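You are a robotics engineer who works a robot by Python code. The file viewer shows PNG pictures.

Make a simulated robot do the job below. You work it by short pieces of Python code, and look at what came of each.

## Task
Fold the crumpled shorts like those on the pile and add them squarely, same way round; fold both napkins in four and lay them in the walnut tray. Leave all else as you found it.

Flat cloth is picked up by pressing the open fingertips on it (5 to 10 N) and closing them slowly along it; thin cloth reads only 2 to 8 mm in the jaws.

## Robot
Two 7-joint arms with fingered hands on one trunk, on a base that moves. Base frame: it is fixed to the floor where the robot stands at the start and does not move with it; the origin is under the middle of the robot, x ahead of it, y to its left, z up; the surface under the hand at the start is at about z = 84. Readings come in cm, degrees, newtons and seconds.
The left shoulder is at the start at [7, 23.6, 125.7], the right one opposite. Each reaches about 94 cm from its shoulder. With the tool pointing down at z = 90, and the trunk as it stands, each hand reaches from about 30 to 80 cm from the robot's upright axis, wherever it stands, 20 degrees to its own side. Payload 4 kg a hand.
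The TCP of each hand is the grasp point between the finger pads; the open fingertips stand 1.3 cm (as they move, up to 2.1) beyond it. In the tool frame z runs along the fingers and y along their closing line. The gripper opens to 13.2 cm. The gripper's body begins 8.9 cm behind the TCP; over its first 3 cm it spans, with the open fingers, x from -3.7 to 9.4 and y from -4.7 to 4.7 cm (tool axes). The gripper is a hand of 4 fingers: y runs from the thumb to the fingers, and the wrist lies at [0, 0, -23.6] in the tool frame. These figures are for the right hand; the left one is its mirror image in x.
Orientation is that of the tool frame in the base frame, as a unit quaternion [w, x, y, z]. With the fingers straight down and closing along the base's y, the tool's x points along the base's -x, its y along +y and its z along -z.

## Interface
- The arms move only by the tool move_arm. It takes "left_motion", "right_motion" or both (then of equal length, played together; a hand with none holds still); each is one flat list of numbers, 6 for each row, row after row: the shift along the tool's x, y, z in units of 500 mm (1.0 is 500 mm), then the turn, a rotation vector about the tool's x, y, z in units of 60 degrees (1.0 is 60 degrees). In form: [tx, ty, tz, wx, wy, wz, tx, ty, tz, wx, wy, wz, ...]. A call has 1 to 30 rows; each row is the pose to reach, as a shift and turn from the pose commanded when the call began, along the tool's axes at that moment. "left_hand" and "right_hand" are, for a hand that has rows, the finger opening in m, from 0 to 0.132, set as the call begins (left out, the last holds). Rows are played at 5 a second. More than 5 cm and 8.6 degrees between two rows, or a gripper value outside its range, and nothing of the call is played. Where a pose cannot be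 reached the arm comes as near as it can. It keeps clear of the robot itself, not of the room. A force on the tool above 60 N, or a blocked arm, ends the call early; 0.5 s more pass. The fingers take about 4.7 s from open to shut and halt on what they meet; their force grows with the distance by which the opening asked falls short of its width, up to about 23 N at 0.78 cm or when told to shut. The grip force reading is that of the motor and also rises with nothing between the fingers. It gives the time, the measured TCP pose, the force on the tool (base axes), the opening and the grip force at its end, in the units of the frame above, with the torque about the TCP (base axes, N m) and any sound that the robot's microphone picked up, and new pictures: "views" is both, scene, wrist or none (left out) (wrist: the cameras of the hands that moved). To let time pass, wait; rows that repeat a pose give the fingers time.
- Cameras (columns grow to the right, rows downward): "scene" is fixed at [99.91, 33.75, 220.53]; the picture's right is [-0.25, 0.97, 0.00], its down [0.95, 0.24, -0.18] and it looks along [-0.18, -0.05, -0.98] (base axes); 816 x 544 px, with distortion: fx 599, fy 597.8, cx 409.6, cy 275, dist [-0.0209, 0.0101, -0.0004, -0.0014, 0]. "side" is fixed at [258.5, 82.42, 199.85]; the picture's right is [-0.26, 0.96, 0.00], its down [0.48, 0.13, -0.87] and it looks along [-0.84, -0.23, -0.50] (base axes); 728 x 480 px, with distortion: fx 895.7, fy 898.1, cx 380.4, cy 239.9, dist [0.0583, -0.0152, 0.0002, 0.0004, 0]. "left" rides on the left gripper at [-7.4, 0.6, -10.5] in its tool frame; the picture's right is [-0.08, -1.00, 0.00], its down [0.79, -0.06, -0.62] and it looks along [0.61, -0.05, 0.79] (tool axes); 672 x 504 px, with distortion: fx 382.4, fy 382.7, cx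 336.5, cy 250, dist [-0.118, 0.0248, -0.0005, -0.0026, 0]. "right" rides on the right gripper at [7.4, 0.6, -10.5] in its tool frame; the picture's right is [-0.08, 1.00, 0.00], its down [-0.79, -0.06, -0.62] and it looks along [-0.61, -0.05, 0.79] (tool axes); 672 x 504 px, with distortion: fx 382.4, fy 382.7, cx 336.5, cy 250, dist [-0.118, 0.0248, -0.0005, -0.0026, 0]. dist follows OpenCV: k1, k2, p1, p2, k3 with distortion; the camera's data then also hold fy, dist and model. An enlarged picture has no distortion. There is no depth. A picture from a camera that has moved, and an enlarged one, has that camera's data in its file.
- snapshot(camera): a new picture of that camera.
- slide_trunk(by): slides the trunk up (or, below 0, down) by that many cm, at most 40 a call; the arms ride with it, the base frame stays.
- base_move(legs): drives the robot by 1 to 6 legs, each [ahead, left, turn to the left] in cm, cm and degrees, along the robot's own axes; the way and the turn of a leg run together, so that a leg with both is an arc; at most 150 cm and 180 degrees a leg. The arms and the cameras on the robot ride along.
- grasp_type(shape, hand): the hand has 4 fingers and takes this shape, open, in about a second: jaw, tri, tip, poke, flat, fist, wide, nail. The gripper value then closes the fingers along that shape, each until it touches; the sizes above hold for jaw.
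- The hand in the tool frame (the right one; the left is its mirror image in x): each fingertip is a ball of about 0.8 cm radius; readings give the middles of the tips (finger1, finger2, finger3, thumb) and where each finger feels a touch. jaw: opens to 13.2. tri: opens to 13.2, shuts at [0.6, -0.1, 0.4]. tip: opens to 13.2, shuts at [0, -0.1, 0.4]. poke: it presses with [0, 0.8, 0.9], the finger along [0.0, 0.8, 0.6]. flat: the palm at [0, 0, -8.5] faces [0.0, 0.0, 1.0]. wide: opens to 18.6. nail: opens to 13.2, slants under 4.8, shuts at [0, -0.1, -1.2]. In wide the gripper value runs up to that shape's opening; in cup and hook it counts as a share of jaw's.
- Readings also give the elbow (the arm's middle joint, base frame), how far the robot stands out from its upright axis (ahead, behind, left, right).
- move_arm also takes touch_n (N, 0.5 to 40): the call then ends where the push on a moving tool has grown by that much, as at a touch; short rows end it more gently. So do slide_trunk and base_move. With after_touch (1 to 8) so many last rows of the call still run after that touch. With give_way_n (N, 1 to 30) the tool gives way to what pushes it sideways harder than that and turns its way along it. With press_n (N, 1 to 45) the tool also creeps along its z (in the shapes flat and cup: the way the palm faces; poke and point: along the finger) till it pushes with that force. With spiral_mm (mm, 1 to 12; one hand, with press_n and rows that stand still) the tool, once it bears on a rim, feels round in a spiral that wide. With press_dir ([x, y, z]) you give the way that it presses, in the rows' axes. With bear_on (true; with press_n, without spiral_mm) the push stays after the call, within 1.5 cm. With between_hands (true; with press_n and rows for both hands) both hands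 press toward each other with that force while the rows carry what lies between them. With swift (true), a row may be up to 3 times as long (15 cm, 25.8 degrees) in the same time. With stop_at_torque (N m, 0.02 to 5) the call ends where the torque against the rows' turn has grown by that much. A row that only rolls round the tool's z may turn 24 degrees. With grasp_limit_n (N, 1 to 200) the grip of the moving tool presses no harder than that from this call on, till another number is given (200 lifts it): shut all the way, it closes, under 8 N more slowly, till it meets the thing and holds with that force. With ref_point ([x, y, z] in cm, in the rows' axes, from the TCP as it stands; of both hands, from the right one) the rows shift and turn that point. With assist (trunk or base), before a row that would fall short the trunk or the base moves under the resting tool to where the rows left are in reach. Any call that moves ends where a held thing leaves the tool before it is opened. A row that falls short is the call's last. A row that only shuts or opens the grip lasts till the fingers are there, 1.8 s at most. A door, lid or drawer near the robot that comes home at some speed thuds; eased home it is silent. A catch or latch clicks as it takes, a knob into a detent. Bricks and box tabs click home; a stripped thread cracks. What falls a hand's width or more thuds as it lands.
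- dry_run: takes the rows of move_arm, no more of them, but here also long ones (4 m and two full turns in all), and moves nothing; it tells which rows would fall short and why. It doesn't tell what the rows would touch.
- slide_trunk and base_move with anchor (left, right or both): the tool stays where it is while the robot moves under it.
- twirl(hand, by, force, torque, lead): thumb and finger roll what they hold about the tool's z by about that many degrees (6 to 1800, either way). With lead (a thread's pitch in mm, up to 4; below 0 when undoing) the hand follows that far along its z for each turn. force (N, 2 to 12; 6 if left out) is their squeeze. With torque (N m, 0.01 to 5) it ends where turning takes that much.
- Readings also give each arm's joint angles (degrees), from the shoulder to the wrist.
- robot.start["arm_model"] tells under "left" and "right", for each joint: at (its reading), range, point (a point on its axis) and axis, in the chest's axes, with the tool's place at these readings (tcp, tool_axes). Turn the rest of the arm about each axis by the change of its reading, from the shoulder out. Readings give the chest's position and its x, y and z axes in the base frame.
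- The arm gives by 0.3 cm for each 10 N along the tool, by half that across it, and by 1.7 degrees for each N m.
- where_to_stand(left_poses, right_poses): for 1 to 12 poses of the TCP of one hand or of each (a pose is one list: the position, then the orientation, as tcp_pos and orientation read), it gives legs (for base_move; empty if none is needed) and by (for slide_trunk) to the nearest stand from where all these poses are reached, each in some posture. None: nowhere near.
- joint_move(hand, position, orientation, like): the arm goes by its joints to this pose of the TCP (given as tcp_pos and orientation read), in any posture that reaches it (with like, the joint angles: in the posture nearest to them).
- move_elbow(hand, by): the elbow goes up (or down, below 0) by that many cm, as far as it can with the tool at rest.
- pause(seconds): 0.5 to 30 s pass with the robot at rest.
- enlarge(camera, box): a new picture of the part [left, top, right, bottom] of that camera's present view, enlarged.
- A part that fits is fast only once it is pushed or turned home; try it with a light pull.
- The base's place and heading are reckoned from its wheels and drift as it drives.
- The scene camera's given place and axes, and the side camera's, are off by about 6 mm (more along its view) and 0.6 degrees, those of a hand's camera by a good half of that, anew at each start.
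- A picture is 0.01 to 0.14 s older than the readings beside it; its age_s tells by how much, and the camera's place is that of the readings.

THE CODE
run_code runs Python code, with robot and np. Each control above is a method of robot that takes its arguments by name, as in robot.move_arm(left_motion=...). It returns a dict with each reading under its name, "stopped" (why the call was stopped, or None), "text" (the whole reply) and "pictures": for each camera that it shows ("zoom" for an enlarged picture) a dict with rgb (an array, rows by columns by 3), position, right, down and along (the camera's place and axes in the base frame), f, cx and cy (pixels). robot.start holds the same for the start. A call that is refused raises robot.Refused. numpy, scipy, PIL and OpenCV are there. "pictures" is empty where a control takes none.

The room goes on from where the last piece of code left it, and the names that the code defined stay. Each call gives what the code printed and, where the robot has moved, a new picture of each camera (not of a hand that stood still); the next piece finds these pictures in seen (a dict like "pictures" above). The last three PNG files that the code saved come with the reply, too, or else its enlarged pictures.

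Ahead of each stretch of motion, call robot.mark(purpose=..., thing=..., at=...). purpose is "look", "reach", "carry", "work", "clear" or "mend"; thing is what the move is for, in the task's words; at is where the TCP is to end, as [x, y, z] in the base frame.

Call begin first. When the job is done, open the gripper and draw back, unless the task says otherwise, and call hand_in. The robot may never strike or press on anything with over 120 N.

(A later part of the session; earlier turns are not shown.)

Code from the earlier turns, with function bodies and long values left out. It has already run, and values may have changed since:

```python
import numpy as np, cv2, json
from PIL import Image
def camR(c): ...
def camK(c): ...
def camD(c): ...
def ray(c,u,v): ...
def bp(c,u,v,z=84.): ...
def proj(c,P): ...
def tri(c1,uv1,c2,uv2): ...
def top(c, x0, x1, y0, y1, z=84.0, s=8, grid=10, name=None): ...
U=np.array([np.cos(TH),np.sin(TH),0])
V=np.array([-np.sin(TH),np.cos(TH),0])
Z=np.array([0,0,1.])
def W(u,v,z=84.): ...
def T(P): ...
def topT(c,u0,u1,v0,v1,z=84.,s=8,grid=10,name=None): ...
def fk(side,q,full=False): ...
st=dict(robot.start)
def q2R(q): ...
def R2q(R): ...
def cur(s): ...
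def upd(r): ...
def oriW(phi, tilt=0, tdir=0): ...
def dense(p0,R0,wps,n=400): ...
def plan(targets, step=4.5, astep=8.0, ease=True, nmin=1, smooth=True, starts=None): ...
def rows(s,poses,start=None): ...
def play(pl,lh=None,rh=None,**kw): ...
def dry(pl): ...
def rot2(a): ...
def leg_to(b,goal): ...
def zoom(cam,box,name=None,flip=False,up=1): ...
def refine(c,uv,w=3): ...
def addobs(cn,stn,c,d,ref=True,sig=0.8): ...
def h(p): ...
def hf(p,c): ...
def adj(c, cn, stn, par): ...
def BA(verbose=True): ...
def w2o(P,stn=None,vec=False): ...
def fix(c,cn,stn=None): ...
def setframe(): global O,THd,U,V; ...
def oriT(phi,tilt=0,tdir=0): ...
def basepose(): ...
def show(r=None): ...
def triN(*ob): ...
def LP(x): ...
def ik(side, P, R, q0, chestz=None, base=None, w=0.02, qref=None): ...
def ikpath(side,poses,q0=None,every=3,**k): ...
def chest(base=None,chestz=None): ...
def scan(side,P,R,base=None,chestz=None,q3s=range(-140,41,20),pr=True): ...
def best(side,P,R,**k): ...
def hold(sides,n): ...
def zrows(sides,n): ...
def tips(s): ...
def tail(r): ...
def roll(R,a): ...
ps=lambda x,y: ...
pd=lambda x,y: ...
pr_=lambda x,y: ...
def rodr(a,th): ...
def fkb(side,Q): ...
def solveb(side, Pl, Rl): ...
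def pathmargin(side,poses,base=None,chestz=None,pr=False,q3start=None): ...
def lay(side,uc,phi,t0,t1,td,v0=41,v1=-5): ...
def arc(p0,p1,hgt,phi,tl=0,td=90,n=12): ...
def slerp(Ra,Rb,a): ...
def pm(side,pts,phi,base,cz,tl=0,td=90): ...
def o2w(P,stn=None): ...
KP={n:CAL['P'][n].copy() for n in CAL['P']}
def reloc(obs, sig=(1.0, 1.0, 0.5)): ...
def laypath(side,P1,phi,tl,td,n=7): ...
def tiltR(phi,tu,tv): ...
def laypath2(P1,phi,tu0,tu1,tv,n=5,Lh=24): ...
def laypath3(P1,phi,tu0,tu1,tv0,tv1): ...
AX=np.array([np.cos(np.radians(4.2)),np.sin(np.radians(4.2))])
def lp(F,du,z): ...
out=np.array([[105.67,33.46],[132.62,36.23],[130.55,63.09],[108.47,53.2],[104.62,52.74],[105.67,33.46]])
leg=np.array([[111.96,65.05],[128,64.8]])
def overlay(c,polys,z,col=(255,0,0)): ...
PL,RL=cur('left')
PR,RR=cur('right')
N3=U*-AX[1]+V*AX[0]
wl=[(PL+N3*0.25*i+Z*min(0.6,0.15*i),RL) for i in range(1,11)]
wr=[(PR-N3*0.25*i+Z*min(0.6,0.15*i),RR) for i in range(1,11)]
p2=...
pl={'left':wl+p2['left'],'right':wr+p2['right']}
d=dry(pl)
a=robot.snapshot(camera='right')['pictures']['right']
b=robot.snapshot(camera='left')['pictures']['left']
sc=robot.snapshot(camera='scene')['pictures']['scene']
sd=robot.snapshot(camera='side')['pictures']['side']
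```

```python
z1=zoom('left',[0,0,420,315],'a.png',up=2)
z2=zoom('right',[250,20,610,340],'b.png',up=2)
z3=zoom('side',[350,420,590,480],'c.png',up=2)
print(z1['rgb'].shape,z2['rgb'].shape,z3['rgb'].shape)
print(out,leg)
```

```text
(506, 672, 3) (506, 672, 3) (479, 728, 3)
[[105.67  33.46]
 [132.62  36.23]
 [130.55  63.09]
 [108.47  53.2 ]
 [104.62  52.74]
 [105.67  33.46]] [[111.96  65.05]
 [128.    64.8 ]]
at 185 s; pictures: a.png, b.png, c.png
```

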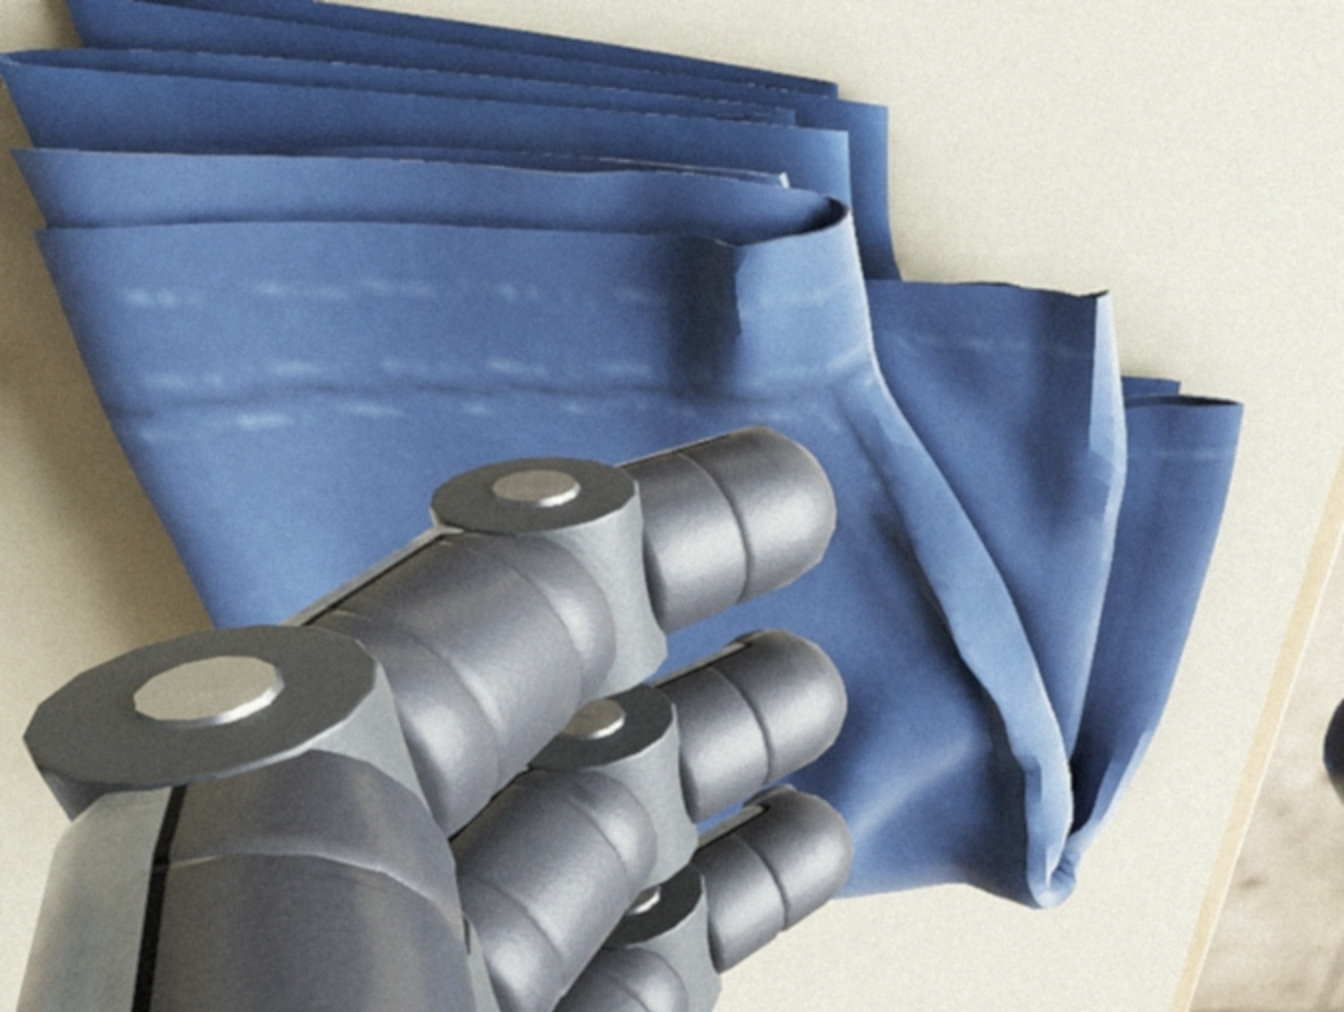

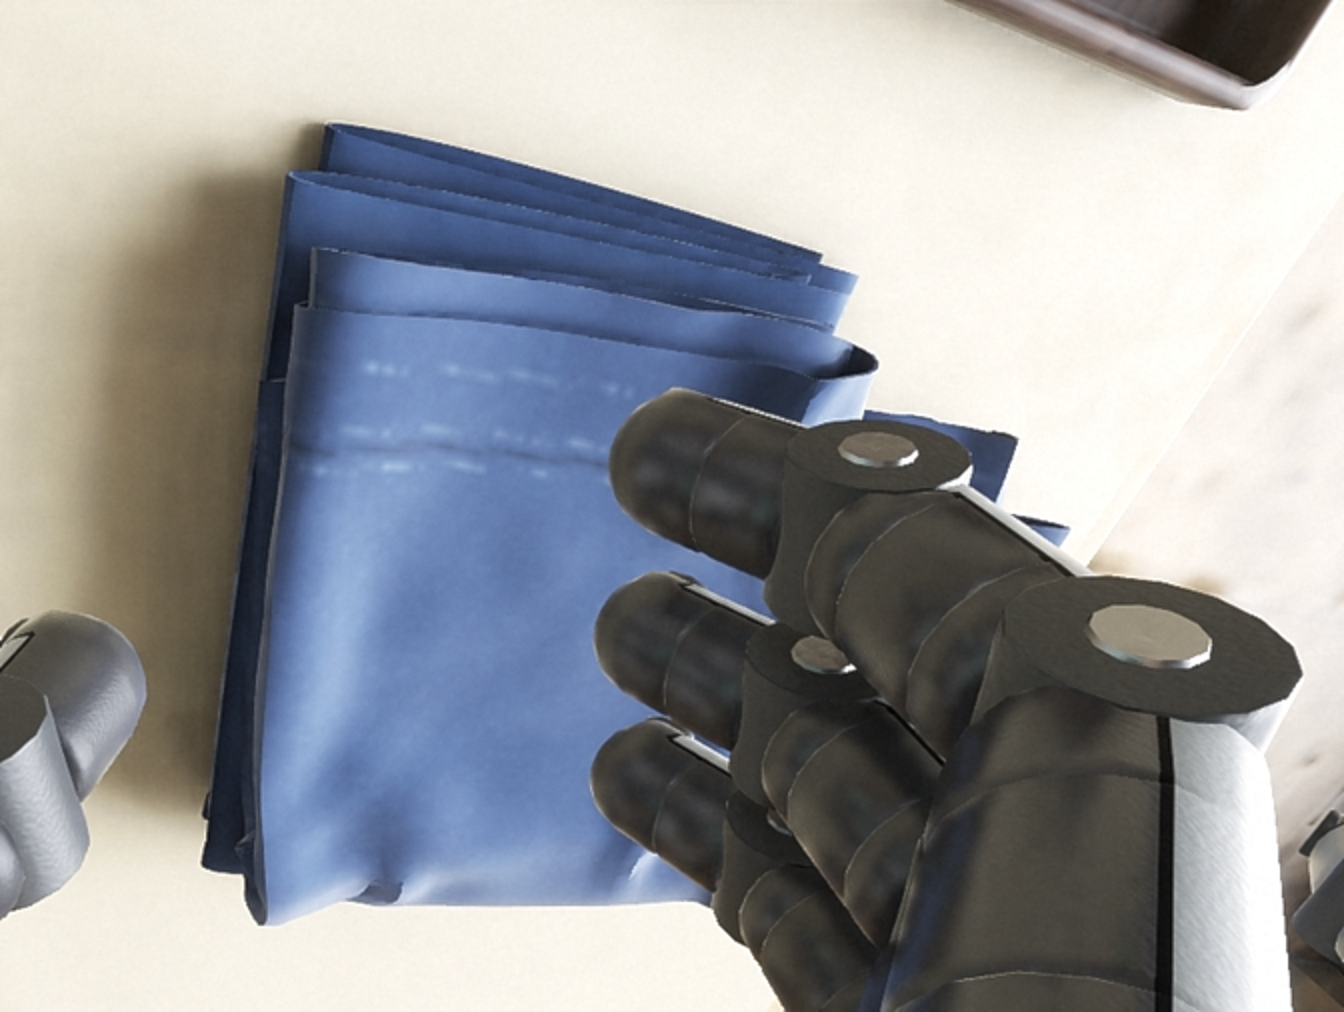

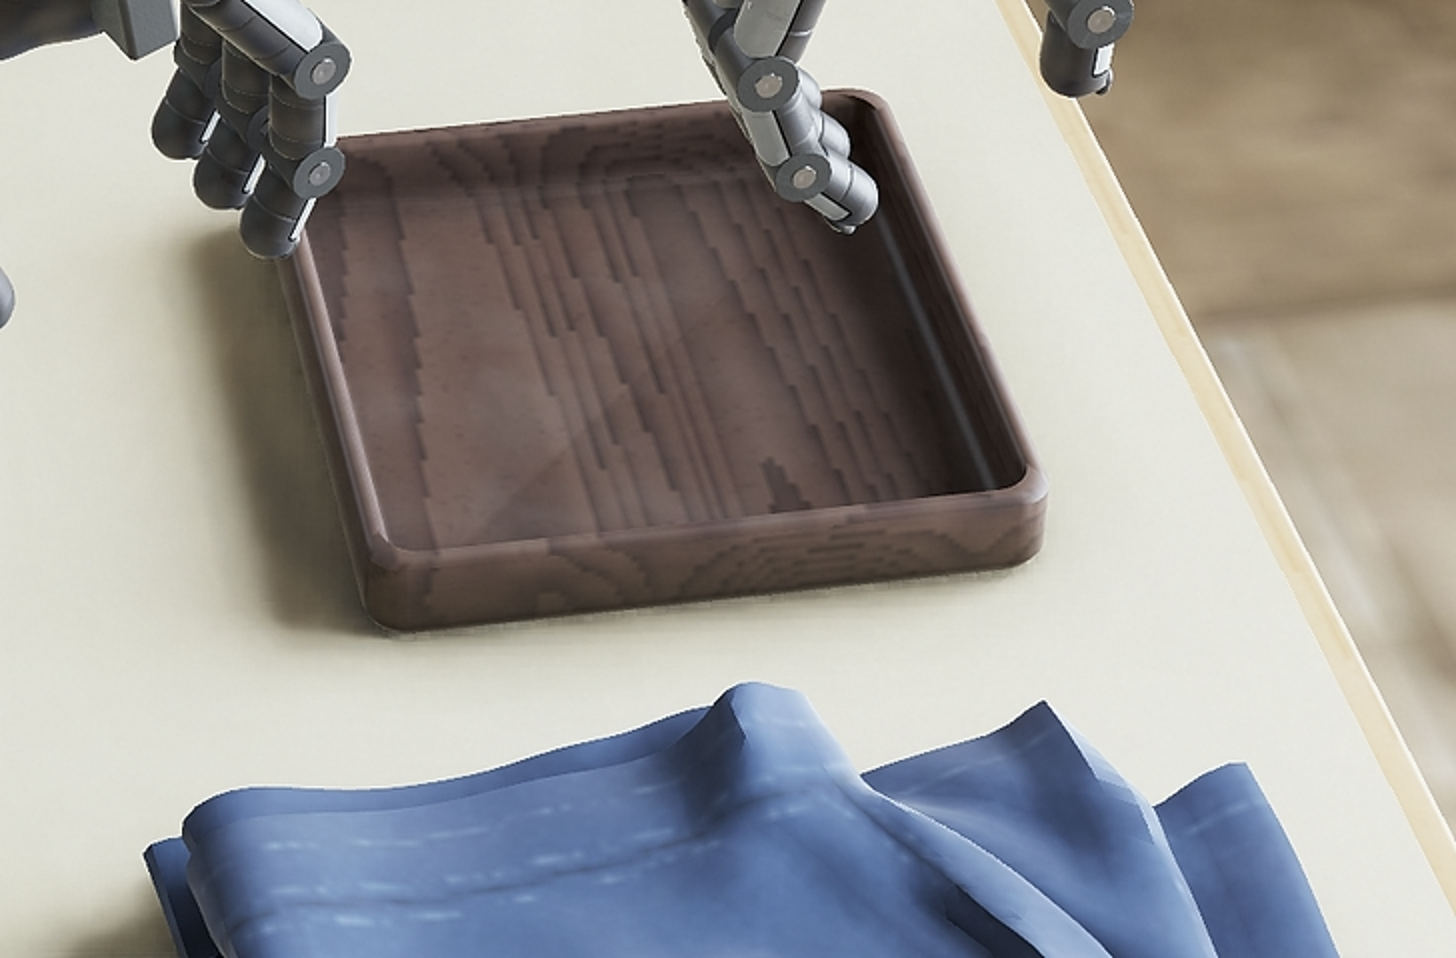

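```python
cl=fix(z1,'left'); cr=fix(z2,'right')
prs={'topwaist fold':((38,231),(297,306)),'2nd waist':((12,150),(312,249)),'waist outer':((848,205),(878,363)),'bump':((740,245),(815,380)),'hem top':((1108,292),(1018,437)),'hem low':((1243,404),(1068,528)),'pile waist fold':((0,62),(288,175)),'pile waist outer':((848,131),(838,310)),'pile2 outer':((887,107),(858,276))}
for k,(p,q) in prs.items():
    r=triN((cl,h(p)),(cr,h(q)))
    print(k, r if not isinstance(r,np.ndarray) else T(r))
for z in (88,89,90):
    print(z,'far fold corner -v',T(bp(cr,*h((262,922)),z)),'far +v',T(bp(cl,*h((1045,905)),z)))
print('pile far',T(bp(cr,*h((203,865)),84.4)),T(bp(cr,*h((205,815)),86)))
```

```text
topwaist fold (array([108.85,  33.74,  88.51]), array([0.09, 0.09]))
2nd waist (array([107.22,  33.83,  88.4 ]), array([0.13, 0.13]))
waist outer (array([106.25,  52.35,  89.1 ]), array([0.21, 0.21]))
bump (array([107.11,  49.75,  90.19]), array([0.12, 0.12]))
hem top (array([107.66,  59.46,  88.51]), array([0.09, 0.09]))
hem low (array([110.53,  64.32,  88.  ]), array([0.05, 0.05]))
pile waist fold (array([105.84,  33.05,  86.16]), array([0.08, 0.08]))
pile waist outer (array([105.29,  52.36,  85.74]), array([0.36, 0.36]))
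pile2 outer (array([104.5 ,  53.41,  84.46]), array([0.09, 0.09]))
88 far fold corner -v [134.06  37.97  88.  ] far +v [132.11  60.65  88.  ]
89 far fold corner -v [133.1   37.68  89.  ] far +v [131.11  60.39  89.  ]
90 far fold corner -v [132.14  37.4   90.  ] far +v [130.12  60.13  90.  ]
pile far [134.3   35.62  84.4 ] [130.16  34.91  86.  ]
at 185 s; pictures: none, as the robot has not moved
```

```python
print([k for k in st.keys()])
print({k:v for k,v in st.items() if 'stand' in k or 'out' in k})
def foldpath(p0,p1,phi,tl1,hgt=9.5,z0=85.3,z1=86.3,n=12,tl0=0.):
    # fingers lean back toward the start (wrist leads) by tl1 at the end
    p0=np.array(p0,float);p1=np.array(p1,float); d=p0-p1; td=np.degrees(np.arctan2(d[1],d[0])); o=[]
    for a in np.linspace(0,np.pi,n):
        s=(1-np.cos(a))/2; p=p0*(1-s)+p1*s
        o.append((W(p[0],p[1],z0+(z1-z0)*s+hgt*np.sin(a)),oriT(phi,tl0+(tl1-tl0)*(a/np.pi),td)))
    return o
ops={'gL':('left',foldpath((33,60),(9.5,59.8),-180,35)),'gR':('right',foldpath((33,39),(9.5,38.7),180,35)),
     'pL':('left',foldpath((33,27),(9.5,28.6),-184,35)),'pR':('right',foldpath((31,6),(7.5,7.6),176,35)),
     'g2L':('left',foldpath((14,36.5),(14,61),-90,35)),'p2R':('right',foldpath((13,30.5),(11,6),86,35))}
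for b in [(-33,33,0),(-35,33,0),(-33,20,0),(-36,20,0),(-33,46,0),(-36,48,0)]:
    for cz in (125,133,142):
        print(b,cz,{k:int(pathmargin(s,p,base=b,chestz=cz)) for k,(s,p) in ops.items()})
```

```text
['stopped', 'text', 't', 'left_tcp_pos', 'left_orientation', 'left_force', 'left_torque', 'left_width', 'left_gripper_force', 'left_shape', 'left_fingertips', 'left_joint angles', 'left_elbow', 'right_tcp_pos', 'right_orientation', 'right_force', 'right_torque', 'right_width', 'right_gripper_force', 'right_shape', 'right_fingertips', 'right_joint angles', 'right_elbow', 'trunk travel left (down, up)', 'robot x, y, heading', 'stands out', 'chest position', 'chest axes', 'pictures', 'arm_model', "left joints allow a turn about the tool's z of", "right joints allow a turn about the tool's z of", 'cut short', 'left_mean force', 'right_mean force', 'stopped in row 2 (left hand)', 'left_touch', 'right_touch']
{'stands out': [66.0, 29.0, 52.0, 30.0], "left joints allow a turn about the tool's z of": [170.0, -180.0], "right joints allow a turn about the tool's z of": [20.0, -190.0]}
(-33, 33, 0) 125 {'gL': 2, 'gR': -2, 'pL': -2, 'pR': -1, 'g2L': 23, 'p2R': 20}
(-33, 33, 0) 133 {'gL': 12, 'gR': 0, 'pL': 0, 'pR': 8, 'g2L': 24, 'p2R': 23}
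(-33, 33, 0) 142 {'gL': 9, 'gR': -99, 'pL': -99, 'pR': 19, 'g2L': 27, 'p2R': 27}
(-35, 33, 0) 125 {'gL': 6, 'gR': 0, 'pL': 0, 'pR': 2, 'g2L': 23, 'p2R': 23}
(-35, 33, 0) 133 {'gL': 15, 'gR': -99, 'pL': -99, 'pR': 11, 'g2L': 24, 'p2R': 24}
(-35, 33, 0) 142 {'gL': 4, 'gR': -99, 'pL': -99, 'pR': 9, 'g2L': 27, 'p2R': 27}
(-33, 20, 0) 125 {'gL': 9, 'gR': -99, 'pL': 8, 'pR': 4, 'g2L': 19, 'p2R': 13}
(-33, 20, 0) 133 {'gL': 17, 'gR': -99, 'pL': 16, 'pR': 7, 'g2L': 23, 'p2R': 13}
(-33, 20, 0) 142 {'gL': 0, 'gR': -99, 'pL': 7, 'pR': 14, 'g2L': 27, 'p2R': 12}
(-36, 20, 0) 125 {'gL': 7, 'gR': -99, 'pL': 7, 'pR': 8, 'g2L': 20, 'p2R': 12}
(-36, 20, 0) 133 {'gL': -5, 'gR': -99, 'pL': -1, 'pR': 12, 'g2L': 24, 'p2R': 12}
(-36, 20, 0) 142 {'gL': -99, 'gR': -99, 'pL': -99, 'pR': 4, 'g2L': 27, 'p2R': 10}
(-33, 46, 0) 125 {'gL': 5, 'gR': 10, 'pL': -99, 'pR': 4, 'g2L': 15, 'p2R': 19}
(-33, 46, 0) 133 {'gL': 14, 'gR': 12, 'pL': -99, 'pR': 13, 'g2L': 14, 'p2R': 23}
(-33, 46, 0) 142 {'gL': 16, 'gR': 7, 'pL': -99, 'pR': 9, 'g2L': 14, 'p2R': 27}
(-36, 48, 0) 125 {'gL': 11, 'gR': 12, 'pL': -99, 'pR': 10, 'g2L': 12, 'p2R': 19}
(-36, 48, 0) 133 {'gL': 8, 'gR': -4, 'pL': -99, 'pR': 7, 'g2L': 10, 'p2R': 23}
(-36, 48, 0) 142 {'gL': -99, 'gR': -99, 'pL': -99, 'pR': -99, 'g2L': 8, 'p2R': 27}
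at 185 s; pictures: none, as the robot has not moved
```

```python
def simleg(b,lg,n=30):
    o=[]
    for s in np.linspace(0,1,n):
        a=np.radians(lg[2]*s); w=np.array(lg[:2])*s
        k=1 if abs(a)<1e-9 else np.sin(a/2)/(a/2)
        d=rot2(b[2]+lg[2]*s/2)@w*k; o.append([b[0]+d[0],b[1]+d[1],b[2]+lg[2]*s])
    return np.array(o)
b0=np.array(basepose()); B=np.array([-21,-42,48.]); D=np.array([-33,21,-3.6])
l1=leg_to(b0,B); l2=leg_to(B,D)
for b,l in((b0,l1),(B,l2)):
    p=simleg(b,l); print(np.round(l,1),p[-1].round(1),'min dist leg',np.hypot(p[:,0]-4.5,p[:,1]-4.5).min().round(1),'min u',p[:,0].min().round(1))
hov=W(32,6,110)
robot.mark(purpose='reach',thing='pink napkin',at=LP(hov))
r=upd(robot.base_move(legs=[l1])); tail(r); show(r)
```

```text
[-96.7  86.9 -14.8] [-21. -42.  48.] min dist leg 42.6 min u -21.0
[ 13.1  65.  -51.6] [-33.   21.   -3.6] min dist leg 39.9 min u -35.5
t 191.8 stopped: None base [-22.45 -42.33  46.39] chest z 133.45
  left T [ -1.85  21.31 110.81] phiT -102.7 tilt 9.9 F [0.3, -0.1, 0.1] w 5.53 g 0.1 q [121.0, 39.4, -122.9, 94.9, -73.9, 12.5, -6.9] elb [-31.39  11.02 146.71]
  right T [ -7.35  -1.21 110.68] phiT 93.5 tilt 9.3 F [-0.2, 0.2, 0.0] w 5.64 g 0.0 q [111.9, -9.1, -95.6, 96.8, -71.8, 13.1, 151.3] elb [ 15.11 -25.02 145.79]
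at 192 s; pictures: scene, right, left, side
```

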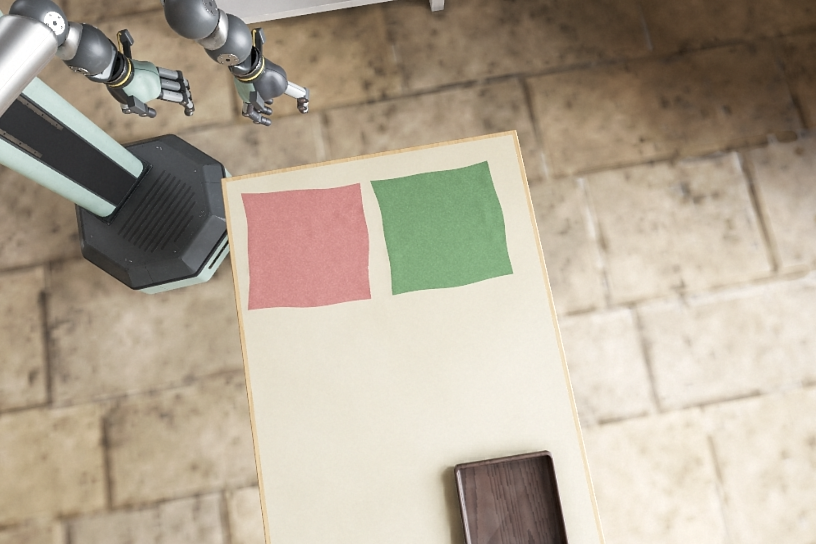

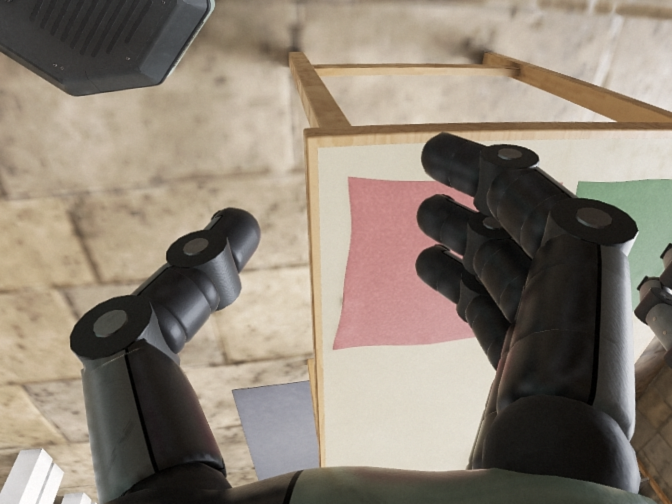

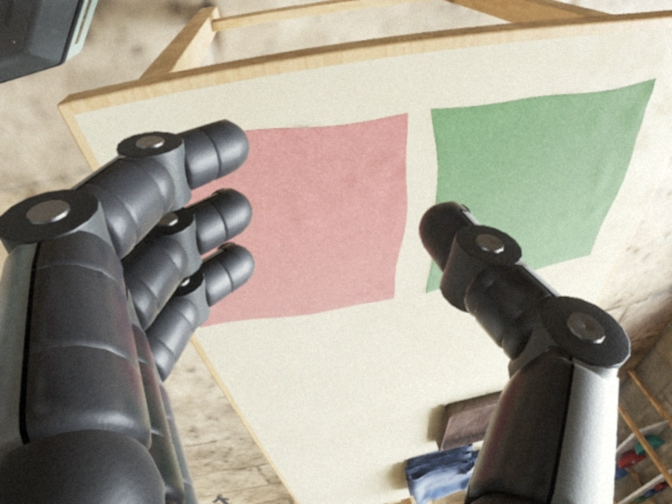

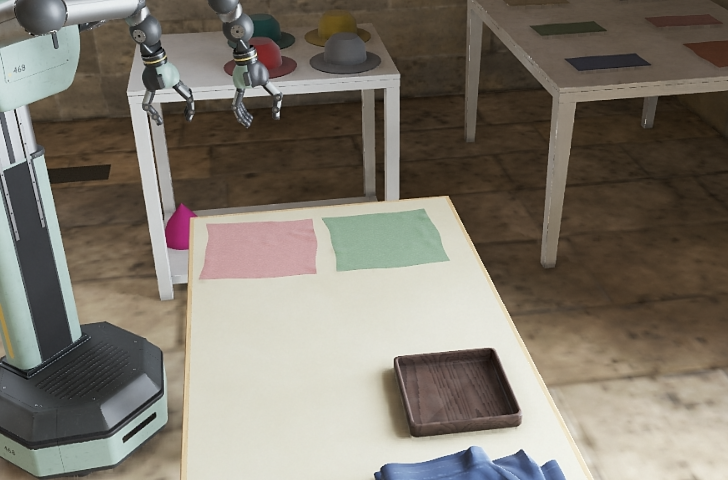

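```python
L_=seen['left']; R_=seen['right']
obs=[('left',L_,'p2',(408.5,113.5)),('left',L_,'p3',(393.5,298)),('left',L_,'g1',(431.5,109.5)),('left',L_,'g2',(656,78.5)),('left',L_,'g3',(590,254)),('left',L_,'g4',(426.5,292.5)),
     ('right',R_,'p1',(348,177)),('right',R_,'p4',(332,349.5)),('right',R_,'g1',(577,181.5))]
obs=[(a,b,c,tuple(refine(b,d))) for a,b,c,d in obs]
print([np.round(o[3],1) for o in obs])
reloc(obs,sig=(3,3,2)); show()
```

```text
[array([407.2, 112.3], dtype=float32), array([393.2, 297.7], dtype=float32), array([430.4, 108.4], dtype=float32), array([655.7,  77.9], dtype=float32), array([589.5, 254.7], dtype=float32), array([425.6, 292.9], dtype=float32), array([347.6, 176.3], dtype=float32), array([332.3, 349.5], dtype=float32), array([578.1, 180.6], dtype=float32)]
reloc change [2.23 0.76 1.48] res cm [-0.12 -0.02 -0.05 -0.27 -0.13  0.04  0.01 -0.05  0.11 -0.21  0.16  0.14 -0.    0.25 -0.01  0.2   0.01 -0.08]
t 191.8 stopped: None base [-20.11 -42.57  47.87] chest z 133.45
  left T [ -1.16  21.58 110.81] phiT -101.3 tilt 9.9 F [0.3, -0.1, 0.1] w 5.53 g 0.1 q [121.0, 39.4, -122.9, 94.9, -73.9, 12.5, -6.9] elb [-30.42  10.53 146.71]
  right T [ -6.07  -1.08 110.68] phiT 95.0 tilt 9.3 F [-0.2, 0.2, 0.0] w 5.64 g 0.0 q [111.9, -9.1, -95.6, 96.8, -71.8, 13.1, 151.3] elb [ 17.   -24.3  145.79]
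at 192 s; pictures: none, as the robot has not moved
```

```python
b0=np.array(basepose()); D=np.array([-32.8,21,-3.6]); l2=leg_to(b0,D)
p=simleg(b0,l2); print(np.round(l2,1),'min dist leg',np.hypot(p[:,0]-4.5,p[:,1]-4.5).min().round(1))
robot.mark(purpose='reach',thing='pink napkin',at=LP(W(32,6,110)))
r=upd(robot.base_move(legs=[l2])); tail(r); show(r)
```

```text
[ 12.6  65.9 -51.5] min dist leg 39.6
t 196.0 stopped: None base [-31.9   22.37  -5.73] chest z 133.47
  left T [ 30.67  45.73 110.9 ] phiT -154.6 tilt 10.0 F [0.1, 0.0, 0.4] w 5.53 g 0.0 q [121.1, 39.4, -122.8, 95.1, -73.9, 12.4, -6.8] elb [  4.38  62.69 146.7 ]
  right T [  9.55  36.16 110.76] phiT 41.7 tilt 9.4 F [-0.1, 0.1, 0.0] w 5.64 g 0.0 q [111.9, -9.1, -95.6, 96.9, -71.9, 13.0, 151.4] elb [  4.81   3.82 145.82]
at 196 s; pictures: scene, right, left, side
```

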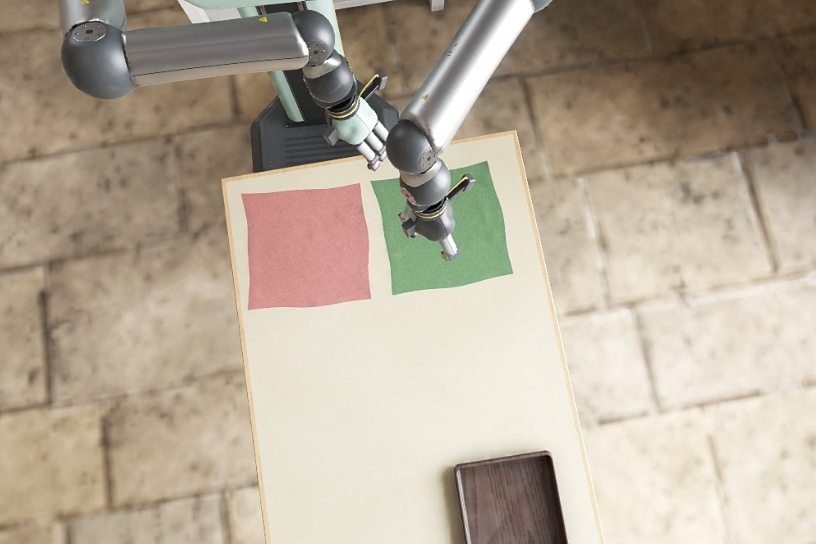

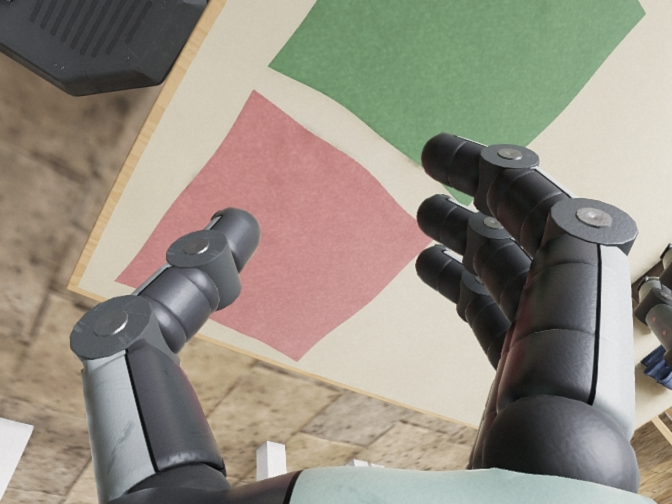

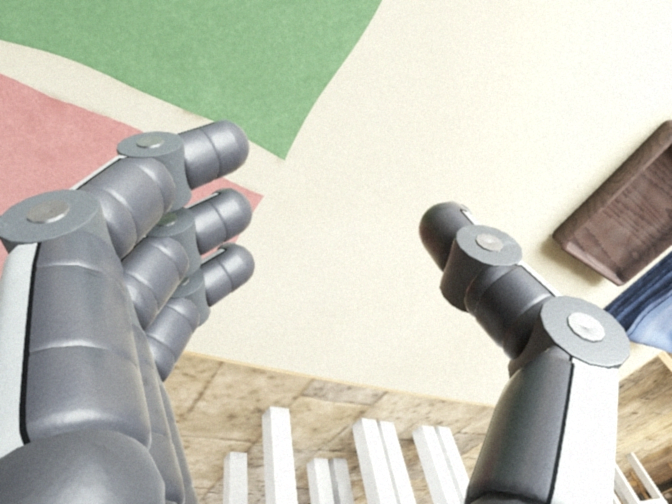

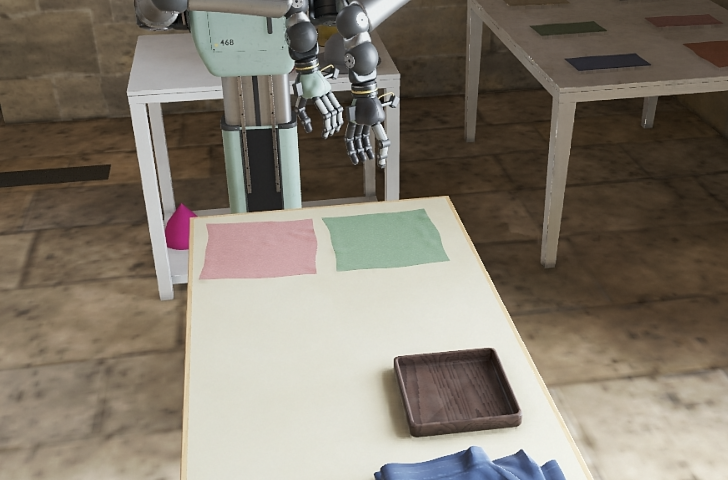

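```python
L_=seen['left']; R_=seen['right']
obs=[('left',L_,'p3',(262.5,196)),('left',L_,'g4',(285,159.5)),
     ('right',R_,'p1',(115,280)),('right',R_,'p4',(298,360.5)),('right',R_,'g1',(268,66)),('right',R_,'p2',(252.5,89)),('right',R_,'g3',(645,13))]
obs=[(a,b,c,tuple(refine(b,d))) for a,b,c,d in obs]
reloc(obs,sig=(2,2,1.5)); show()
def cmask(im,col):
    im=im.astype(float); r,g,b=im[...,0],im[...,1],im[...,2]
    return (r-g>0.16*r+6)&(b>0.8*g) if col=='pink' else (g-r>0.12*g+4)&(g-b>0.08*g+3)
def outline(c,col,z=83.95,u0=-2,u1=42,v0=-2,v1=70,s=10):
    im=topT(c,u0,u1,v0,v1,z,s,0); m=cmask(cv2.GaussianBlur(im,(0,0),1.0),col).astype(np.uint8)
    cs,_=cv2.findContours(m,cv2.RETR_EXTERNAL,cv2.CHAIN_APPROX_NONE); k=max(cs,key=cv2.contourArea)[:,0]
    return np.c_[u0+k[:,1]/s,v0+k[:,0]/s],cv2.contourArea(k)/s/s
scw=fix(sc,'scene')
OL={}
for col in('pink','green'):
    o,ar=outline(scw,col); OL[col]=o; print(col,'area',ar)
    vs=np.arange(np.ceil(o[:,1].min())+1,o[:,1].max()-1,2)
    for v in vs:
        q=o[np.abs(o[:,1]-v)<0.06][:,0]; print('  v %.0f u %.1f..%.1f len %.1f'%(v,q.min(),q.max(),q.max()-q.min()))
    for u in np.arange(8,33,3):
        q=o[np.abs(o[:,0]-u)<0.06][:,1]; print('  u %.0f v %.1f..%.1f len %.1f'%(u,q.min(),q.max(),q.max()-q.min()))
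zs=zoom('scene',[225,160,400,330]); topT(fix(zs,'scene'),-2,42,-2,40,83.95,20,5,'a.png')
print(st['left_fingertips'],st['right_fingertips'])
```

```text
reloc change [ 0.6  -1.51  1.24] res cm [-0.08 -0.11 -0.08  0.08  0.04  0.06  0.   -0.04  0.02  0.12  0.04  0.11  0.05 -0.2 ]
t 196.0 stopped: None base [-31.99  20.75  -4.49] chest z 133.47
  left T [ 30.06  45.45 110.9 ] phiT -153.4 tilt 10.0 F [0.1, 0.0, 0.4] w 5.53 g 0.0 q [121.1, 39.4, -122.8, 95.1, -73.9, 12.4, -6.8] elb [  3.42  61.84 146.7 ]
  right T [  9.16  35.43 110.76] phiT 42.9 tilt 9.4 F [-0.1, 0.1, 0.0] w 5.64 g 0.0 q [111.9, -9.1, -95.6, 96.9, -71.9, 13.0, 151.4] elb [  5.11   2.99 145.82]
pink area 768.99
  v 4 u 18.7..32.5 len 13.8
  v 6 u 4.9..32.6 len 27.7
  v 8 u 5.2..32.8 len 27.6
  v 10 u 5.5..33.1 len 27.6
  v 12 u 5.6..33.4 len 27.8
  v 14 u 5.7..33.8 len 28.1
  v 16 u 5.9..34.1 len 28.2
  v 18 u 6.1..34.3 len 28.2
  v 20 u 6.3..34.4 len 28.1
  v 22 u 6.6..34.4 len 27.8
  v 24 u 6.9..34.4 len 27.5
  v 26 u 7.0..34.4 len 27.4
  v 28 u 7.1..34.5 len 27.4
  v 30 u 7.0..34.7 len 27.7
  u 8 v 4.5..32.3 len 27.8
  u 11 v 4.8..32.1 len 27.3
  u 14 v 4.6..32.1 len 27.5
  u 17 v 4.2..32.2 len 28.0
  u 20 v 4.0..32.2 len 28.2
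  u 23 v 3.8..31.8 len 28.0
  u 26 v 3.6..31.2 len 27.6
  u 29 v 3.0..30.7 len 27.7
  u 32 v 2.4..30.5 len 28.1
green area 759.855
  v 37 u 7.2..34.7 len 27.5
  v 39 u 7.3..34.6 len 27.3
  v 41 u 7.4..34.6 len 27.2
  v 43 u 7.4..34.7 len 27.3
  v 45 u 7.3..34.9 len 27.6
  v 47 u 7.2..35.1 len 27.9
  v 49 u 7.3..35.2 len 27.9
  v 51 u 7.4..35.3 len 27.9
  v 53 u 7.5..35.2 len 27.7
  v 55 u 7.6..35.0 len 27.4
  v 57 u 7.5..34.8 len 27.3
  v 59 u 7.4..34.7 len 27.3
  v 61 u 7.1..34.6 len 27.5
  v 63 u 6.9..34.6 len 27.7
  u 8 v 35.3..63.2 len 27.9
  u 11 v 35.9..63.4 len 27.5
  u 14 v 36.3..63.6 len 27.3
  u 17 v 36.4..64.0 len 27.6
  u 20 v 36.2..64.2 len 28.0
  u 23 v 36.3..64.2 len 27.9
  u 26 v 36.4..63.8 len 27.4
  u 29 v 36.3..63.5 len 27.2
  u 32 v 36.0..63.6 len 27.6
[[-2.34, 3.61, 0.55], [0.01, 3.58, 0.53], [2.29, 3.58, 0.5], [0.0, -3.82, 0.45]] [[2.29, 3.66, 0.48], [0.03, 3.53, 0.58], [-2.33, 3.59, 0.48], [-0.07, -3.72, 0.29]]
at 196 s; pictures: a.png
```

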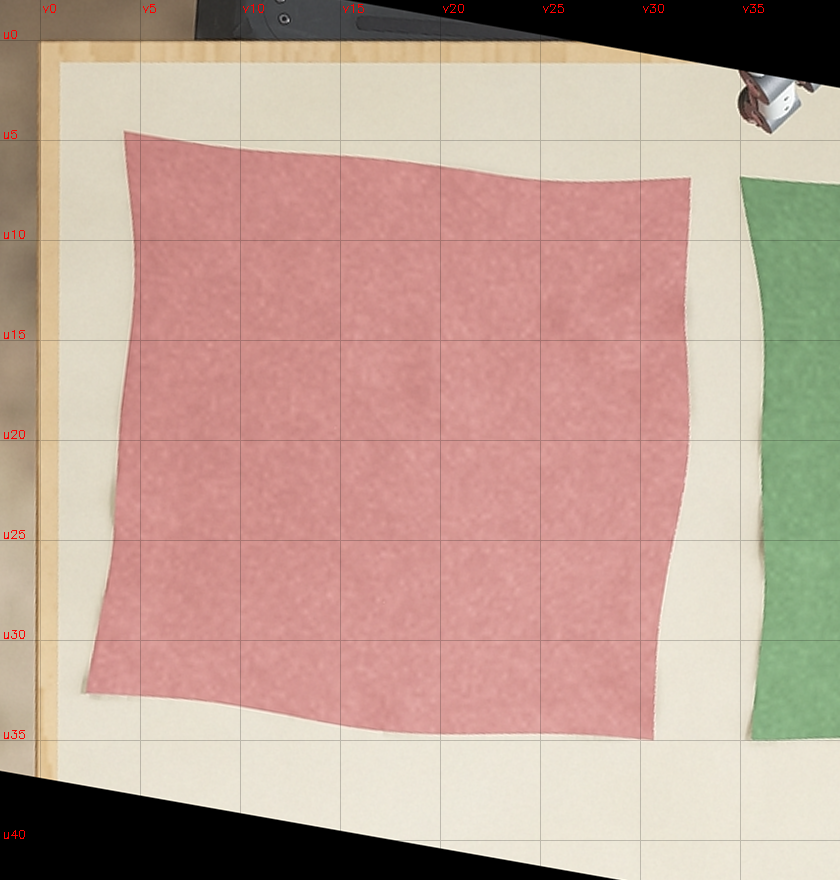

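```python
PH=176.4; nrm=np.array([np.cos(np.radians(-3.6)),np.sin(np.radians(-3.6))])
eR=np.array([32.8,6.3]); eL=np.array([34.65,26.7])
gR=eR-1.1*nrm; gL=eL-1.1*nrm
R0=oriT(PH,4,PH)
PR,RR=cur('right'); PL,RL=cur('left')
tg={'right':[(W(gR[0]-3,gR[1]+3,97),slerp(RR,R0,0.85)),(W(*gR,89),R0)],
    'left':[(W(gL[0]-0.5,gL[1]+3,97),slerp(RL,R0,0.85)),(W(*gL,89),R0)]}
pl=plan(tg); d=dry(pl)
for s in pl: print(s,pathmargin(s,pl[s],pr=True))
print('min hand dist',min(np.linalg.norm(a[0]-b[0]) for a,b in zip(pl['left'],pl['right'])))
```

```text
18 rows; every row is in reach
left fingertips at the last pose, as now bent (base frame): [[83.7, 15.0, 88.7], [84.5, 12.8, 88.7], [85.2, 10.6, 88.7], [91.5, 15.2, 88.3]]
right fingertips at the last pose, as now bent (base frame): [[91.2, -8.9, 88.7], [90.5, -6.8, 88.6], [89.7, -4.6, 88.7], [97.5, -4.4, 88.4]]
    [ 10.  34. 111.] [ 115.   -8. -100.   97.  -66.   16.  147.] m 15 [  5.   2. 147.]
    [ 14.  28. 110.] [ 118.    1. -110.   99.  -57.   22.  117.] m 24 [  4.  -3. 149.]
    [ 18.  22. 108.] [ 119.    5. -120.   96.  -51.   27.   86.] m 27 [  4.  -6. 149.]
    [ 22.  17. 104.] [ 112.    8. -120.   86.  -58.   27.   48.] m 26 [  6.  -8. 145.]
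    [ 26.  12. 100.] [ 106.    7. -125.   75.  -59.   29.   15.] m 22 [  7.  -7. 142.]
    [30.  8. 94.] [  96.    4. -125.   57.  -65.   28.  -23.] m 19 [  8.  -6. 135.]
    [32.  6. 89.] [  87.   -1. -125.   40.  -67.   27.  -44.] m 17 [  8.  -3. 130.]
right 15.26074902482138
    [ 30.  45. 111.] [ 124.   36. -130.   94.  -68.   16.   -6.] m 16 [  3.  60. 149.]
    [ 31.  42. 110.] [ 122.   31. -130.   90.  -67.   20.  -10.] m 17 [  5.  58. 148.]
    [ 31.  39. 108.] [ 119.   26. -130.   86.  -65.   23.  -14.] m 17 [  7.  55. 147.]
    [ 32.  35. 104.] [ 114.   21. -130.   80.  -63.   25.  -18.] m 17 [  9.  51. 145.]
    [ 33.  32. 100.] [ 105.   16. -125.   70.  -66.   24.  -27.] m 18 [ 11.  48. 140.]
    [33. 29. 94.] [  96.    8. -125.   56.  -66.   26.  -35.] m 18 [ 12.  43. 135.]
    [34. 27. 89.] [  87.    1. -125.   41.  -66.   27.  -44.] m 18 [ 11.  39. 130.]
left 15.79931299350838
min hand dist 20.483713042317305
at 196 s; pictures: scene, side
```

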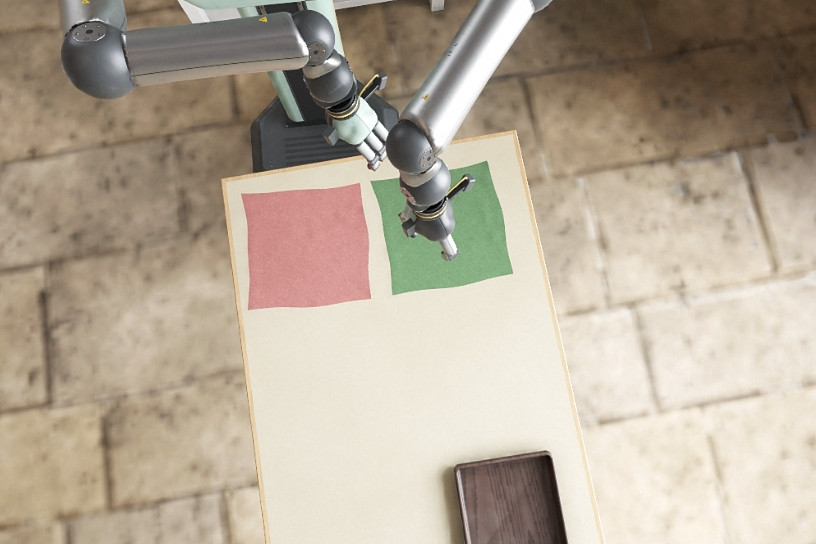

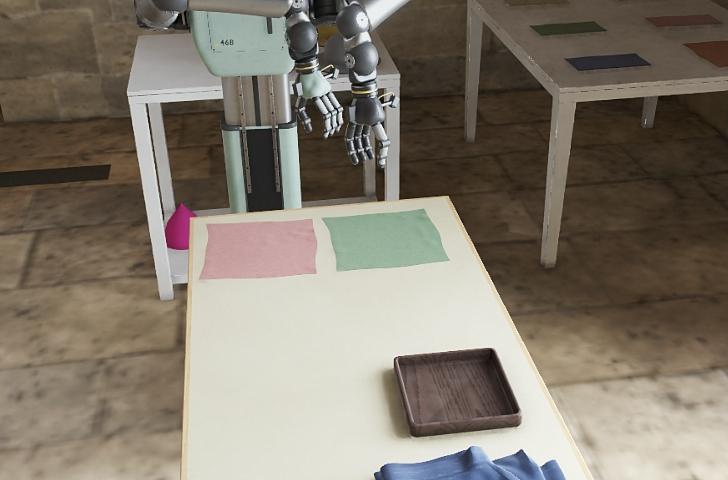

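```python
print(best('right',W(*gR,85),R0),best('left',W(*gL,85),R0))
tg['right'][1]=(W(*gR,88),R0); tg['left'][1]=(W(*gL,88),R0); pl=plan(tg)
robot.mark(purpose='reach',thing='pink napkin',at=LP(W(*gR,85.3)))
r=play(pl,lh=3.0,rh=3.0); show(r)
for s in('left','right'): print(s,tips(s))
```

```text
m  17 [  80.   -6. -125.   27.  -67.   27.  -51.] [  7.   0. 126.] m  18 [  81.   -4. -125.   29.  -66.   27.  -49.] [ 10.  36. 126.]
t 200.6 stopped: None base [-31.99  20.75  -4.49] chest z 133.44
  left T [33.65 26.85 87.93] phiT -183.6 tilt 4.2 F [-0.1, 0.0, 0.0] w 3.04 g 0.0 q [87.6, 1.0, -127.1, 43.1, -63.7, 27.1, -41.1] elb [ 11.11  39.23 130.11]
  right T [31.74  6.43 87.81] phiT -183.6 tilt 4.0 F [0.0, 0.1, 0.1] w 3.09 g 0.0 q [88.6, -0.6, -130.2, 44.9, -60.8, 29.1, -38.5] elb [  7.84  -3.1  130.59]
left [[31.52 29.28 87.59]
 [31.37 26.92 87.59]
 [31.18 24.7  87.56]
 [36.03 26.74 87.42]]
right [[29.3   4.31 87.41]
 [29.42  6.54 87.47]
 [29.64  8.93 87.5 ]
 [34.27  6.25 87.3 ]]
at 201 s; pictures: scene, right, left, side
```

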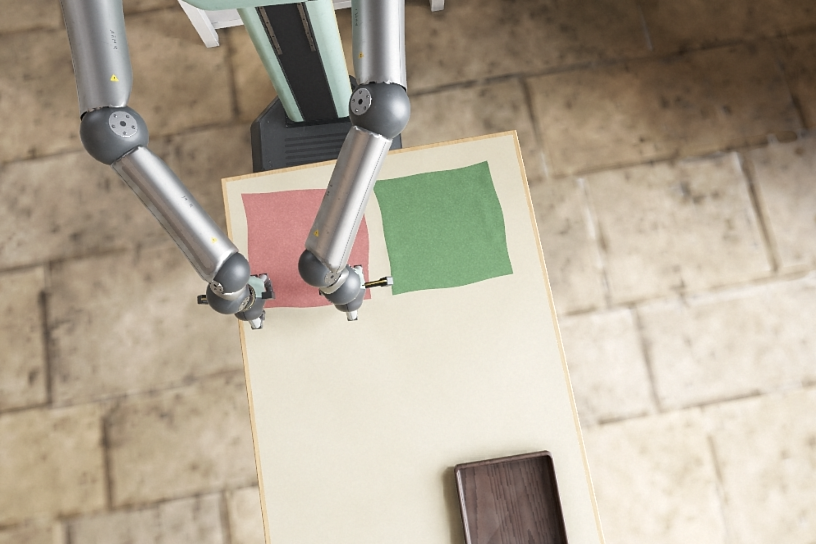

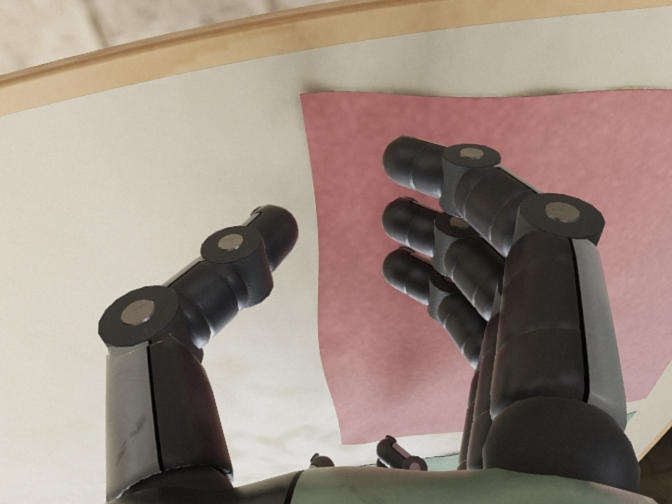

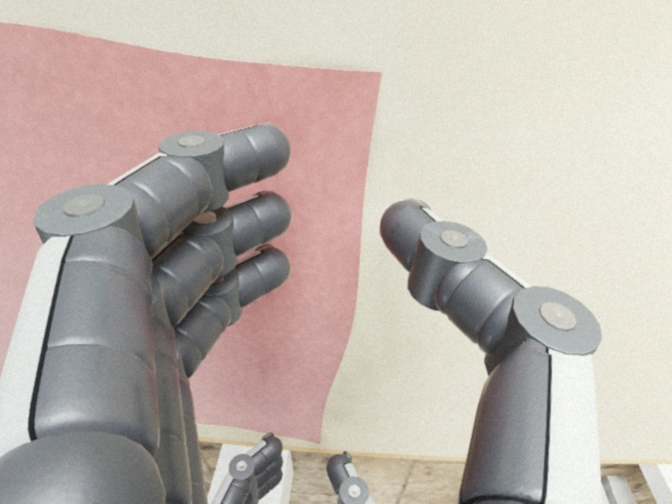

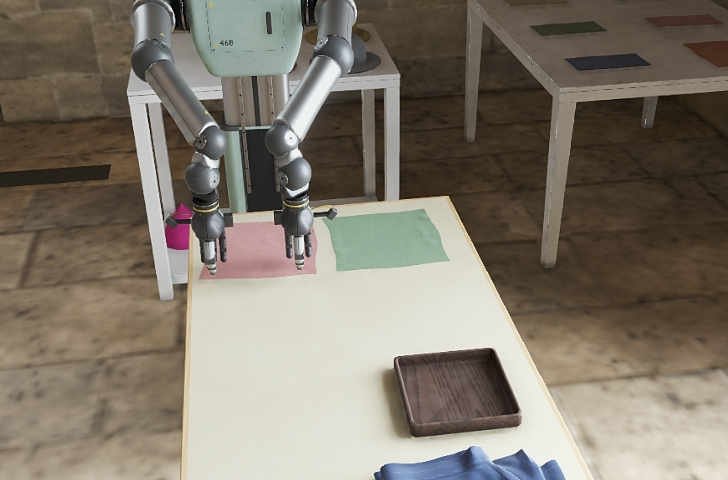

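```python
cl=fix(seen['left'],'left'); cr=fix(seen['right'],'right')
for z in(84.0,84.3):
    print(z,'L corner',T(bp(cl,381,72,z)),'edge',T(bp(cl,366,180,z)),'R corner',T(bp(cr,301,93,z)),'edge',T(bp(cr,316,190,z)))
print(triN((cl,(381,72)),(cr,(342,444))),triN((cl,(320,443)),(cr,(301,93))))
```

```text
84.0 L corner [34.71 30.79 84.  ] edge [34.43 26.52 84.  ] R corner [32.38  2.69 84.  ] edge [32.56  6.84 84.  ]
84.3 L corner [34.7  30.86 84.3 ] edge [34.43 26.68 84.3 ] R corner [32.36  2.61 84.3 ] edge [32.54  6.67 84.3 ]
(array([34.73, 30.81, 84.09]), array([0.03, 0.03])) (array([32.32,  2.64, 84.22]), array([0.04, 0.04]))
at 201 s; pictures: none, as the robot has not moved
```

```python
gR=np.array([31.5,6.5]); gL=np.array([33.35,26.9])
r=play(plan({'right':[(W(*gR,86.3),R0)],'left':[(W(*gL,86.3),R0)]},nmin=2))
r=upd(robot.move_arm(**zrows(['left','right'],8),press_n=7)); show(r)
for s in('left','right'): print(s,tips(s),st.get(s+'_touch'))
tail(r)
```

```text
t 203.7 stopped: None base [-31.99  20.75  -4.49] chest z 133.45
  left T [33.3  26.87 85.36] phiT -183.6 tilt 3.6 F [-1.3, 0.4, 8.3] w 2.98 g 0.0 q [84.5, -0.1, -128.1, 40.3, -61.5, 26.5, -41.2] elb [ 10.78  38.71 128.21]
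  right T [31.57  6.47 85.36] phiT -183.6 tilt 3.4 F [0.1, 0.1, 8.6] w 3.03 g 0.0 q [84.5, -1.7, -128.5, 39.9, -61.2, 26.9, -41.3] elb [  7.48  -2.3  128.2 ]
left [[31.18 29.31 85.  ]
 [31.03 26.94 85.  ]
 [30.83 24.72 84.97]
 [35.53 26.73 84.96]] [None, None, None, [-0.25, -2.62, 1.41]]
right [[29.13  4.35 84.93]
 [29.24  6.58 85.  ]
 [29.47  8.97 85.03]
 [34.    6.38 84.92]] [None, None, None, [0.02, -2.61, 1.42]]
at 204 s; pictures: scene, right, left, side
```

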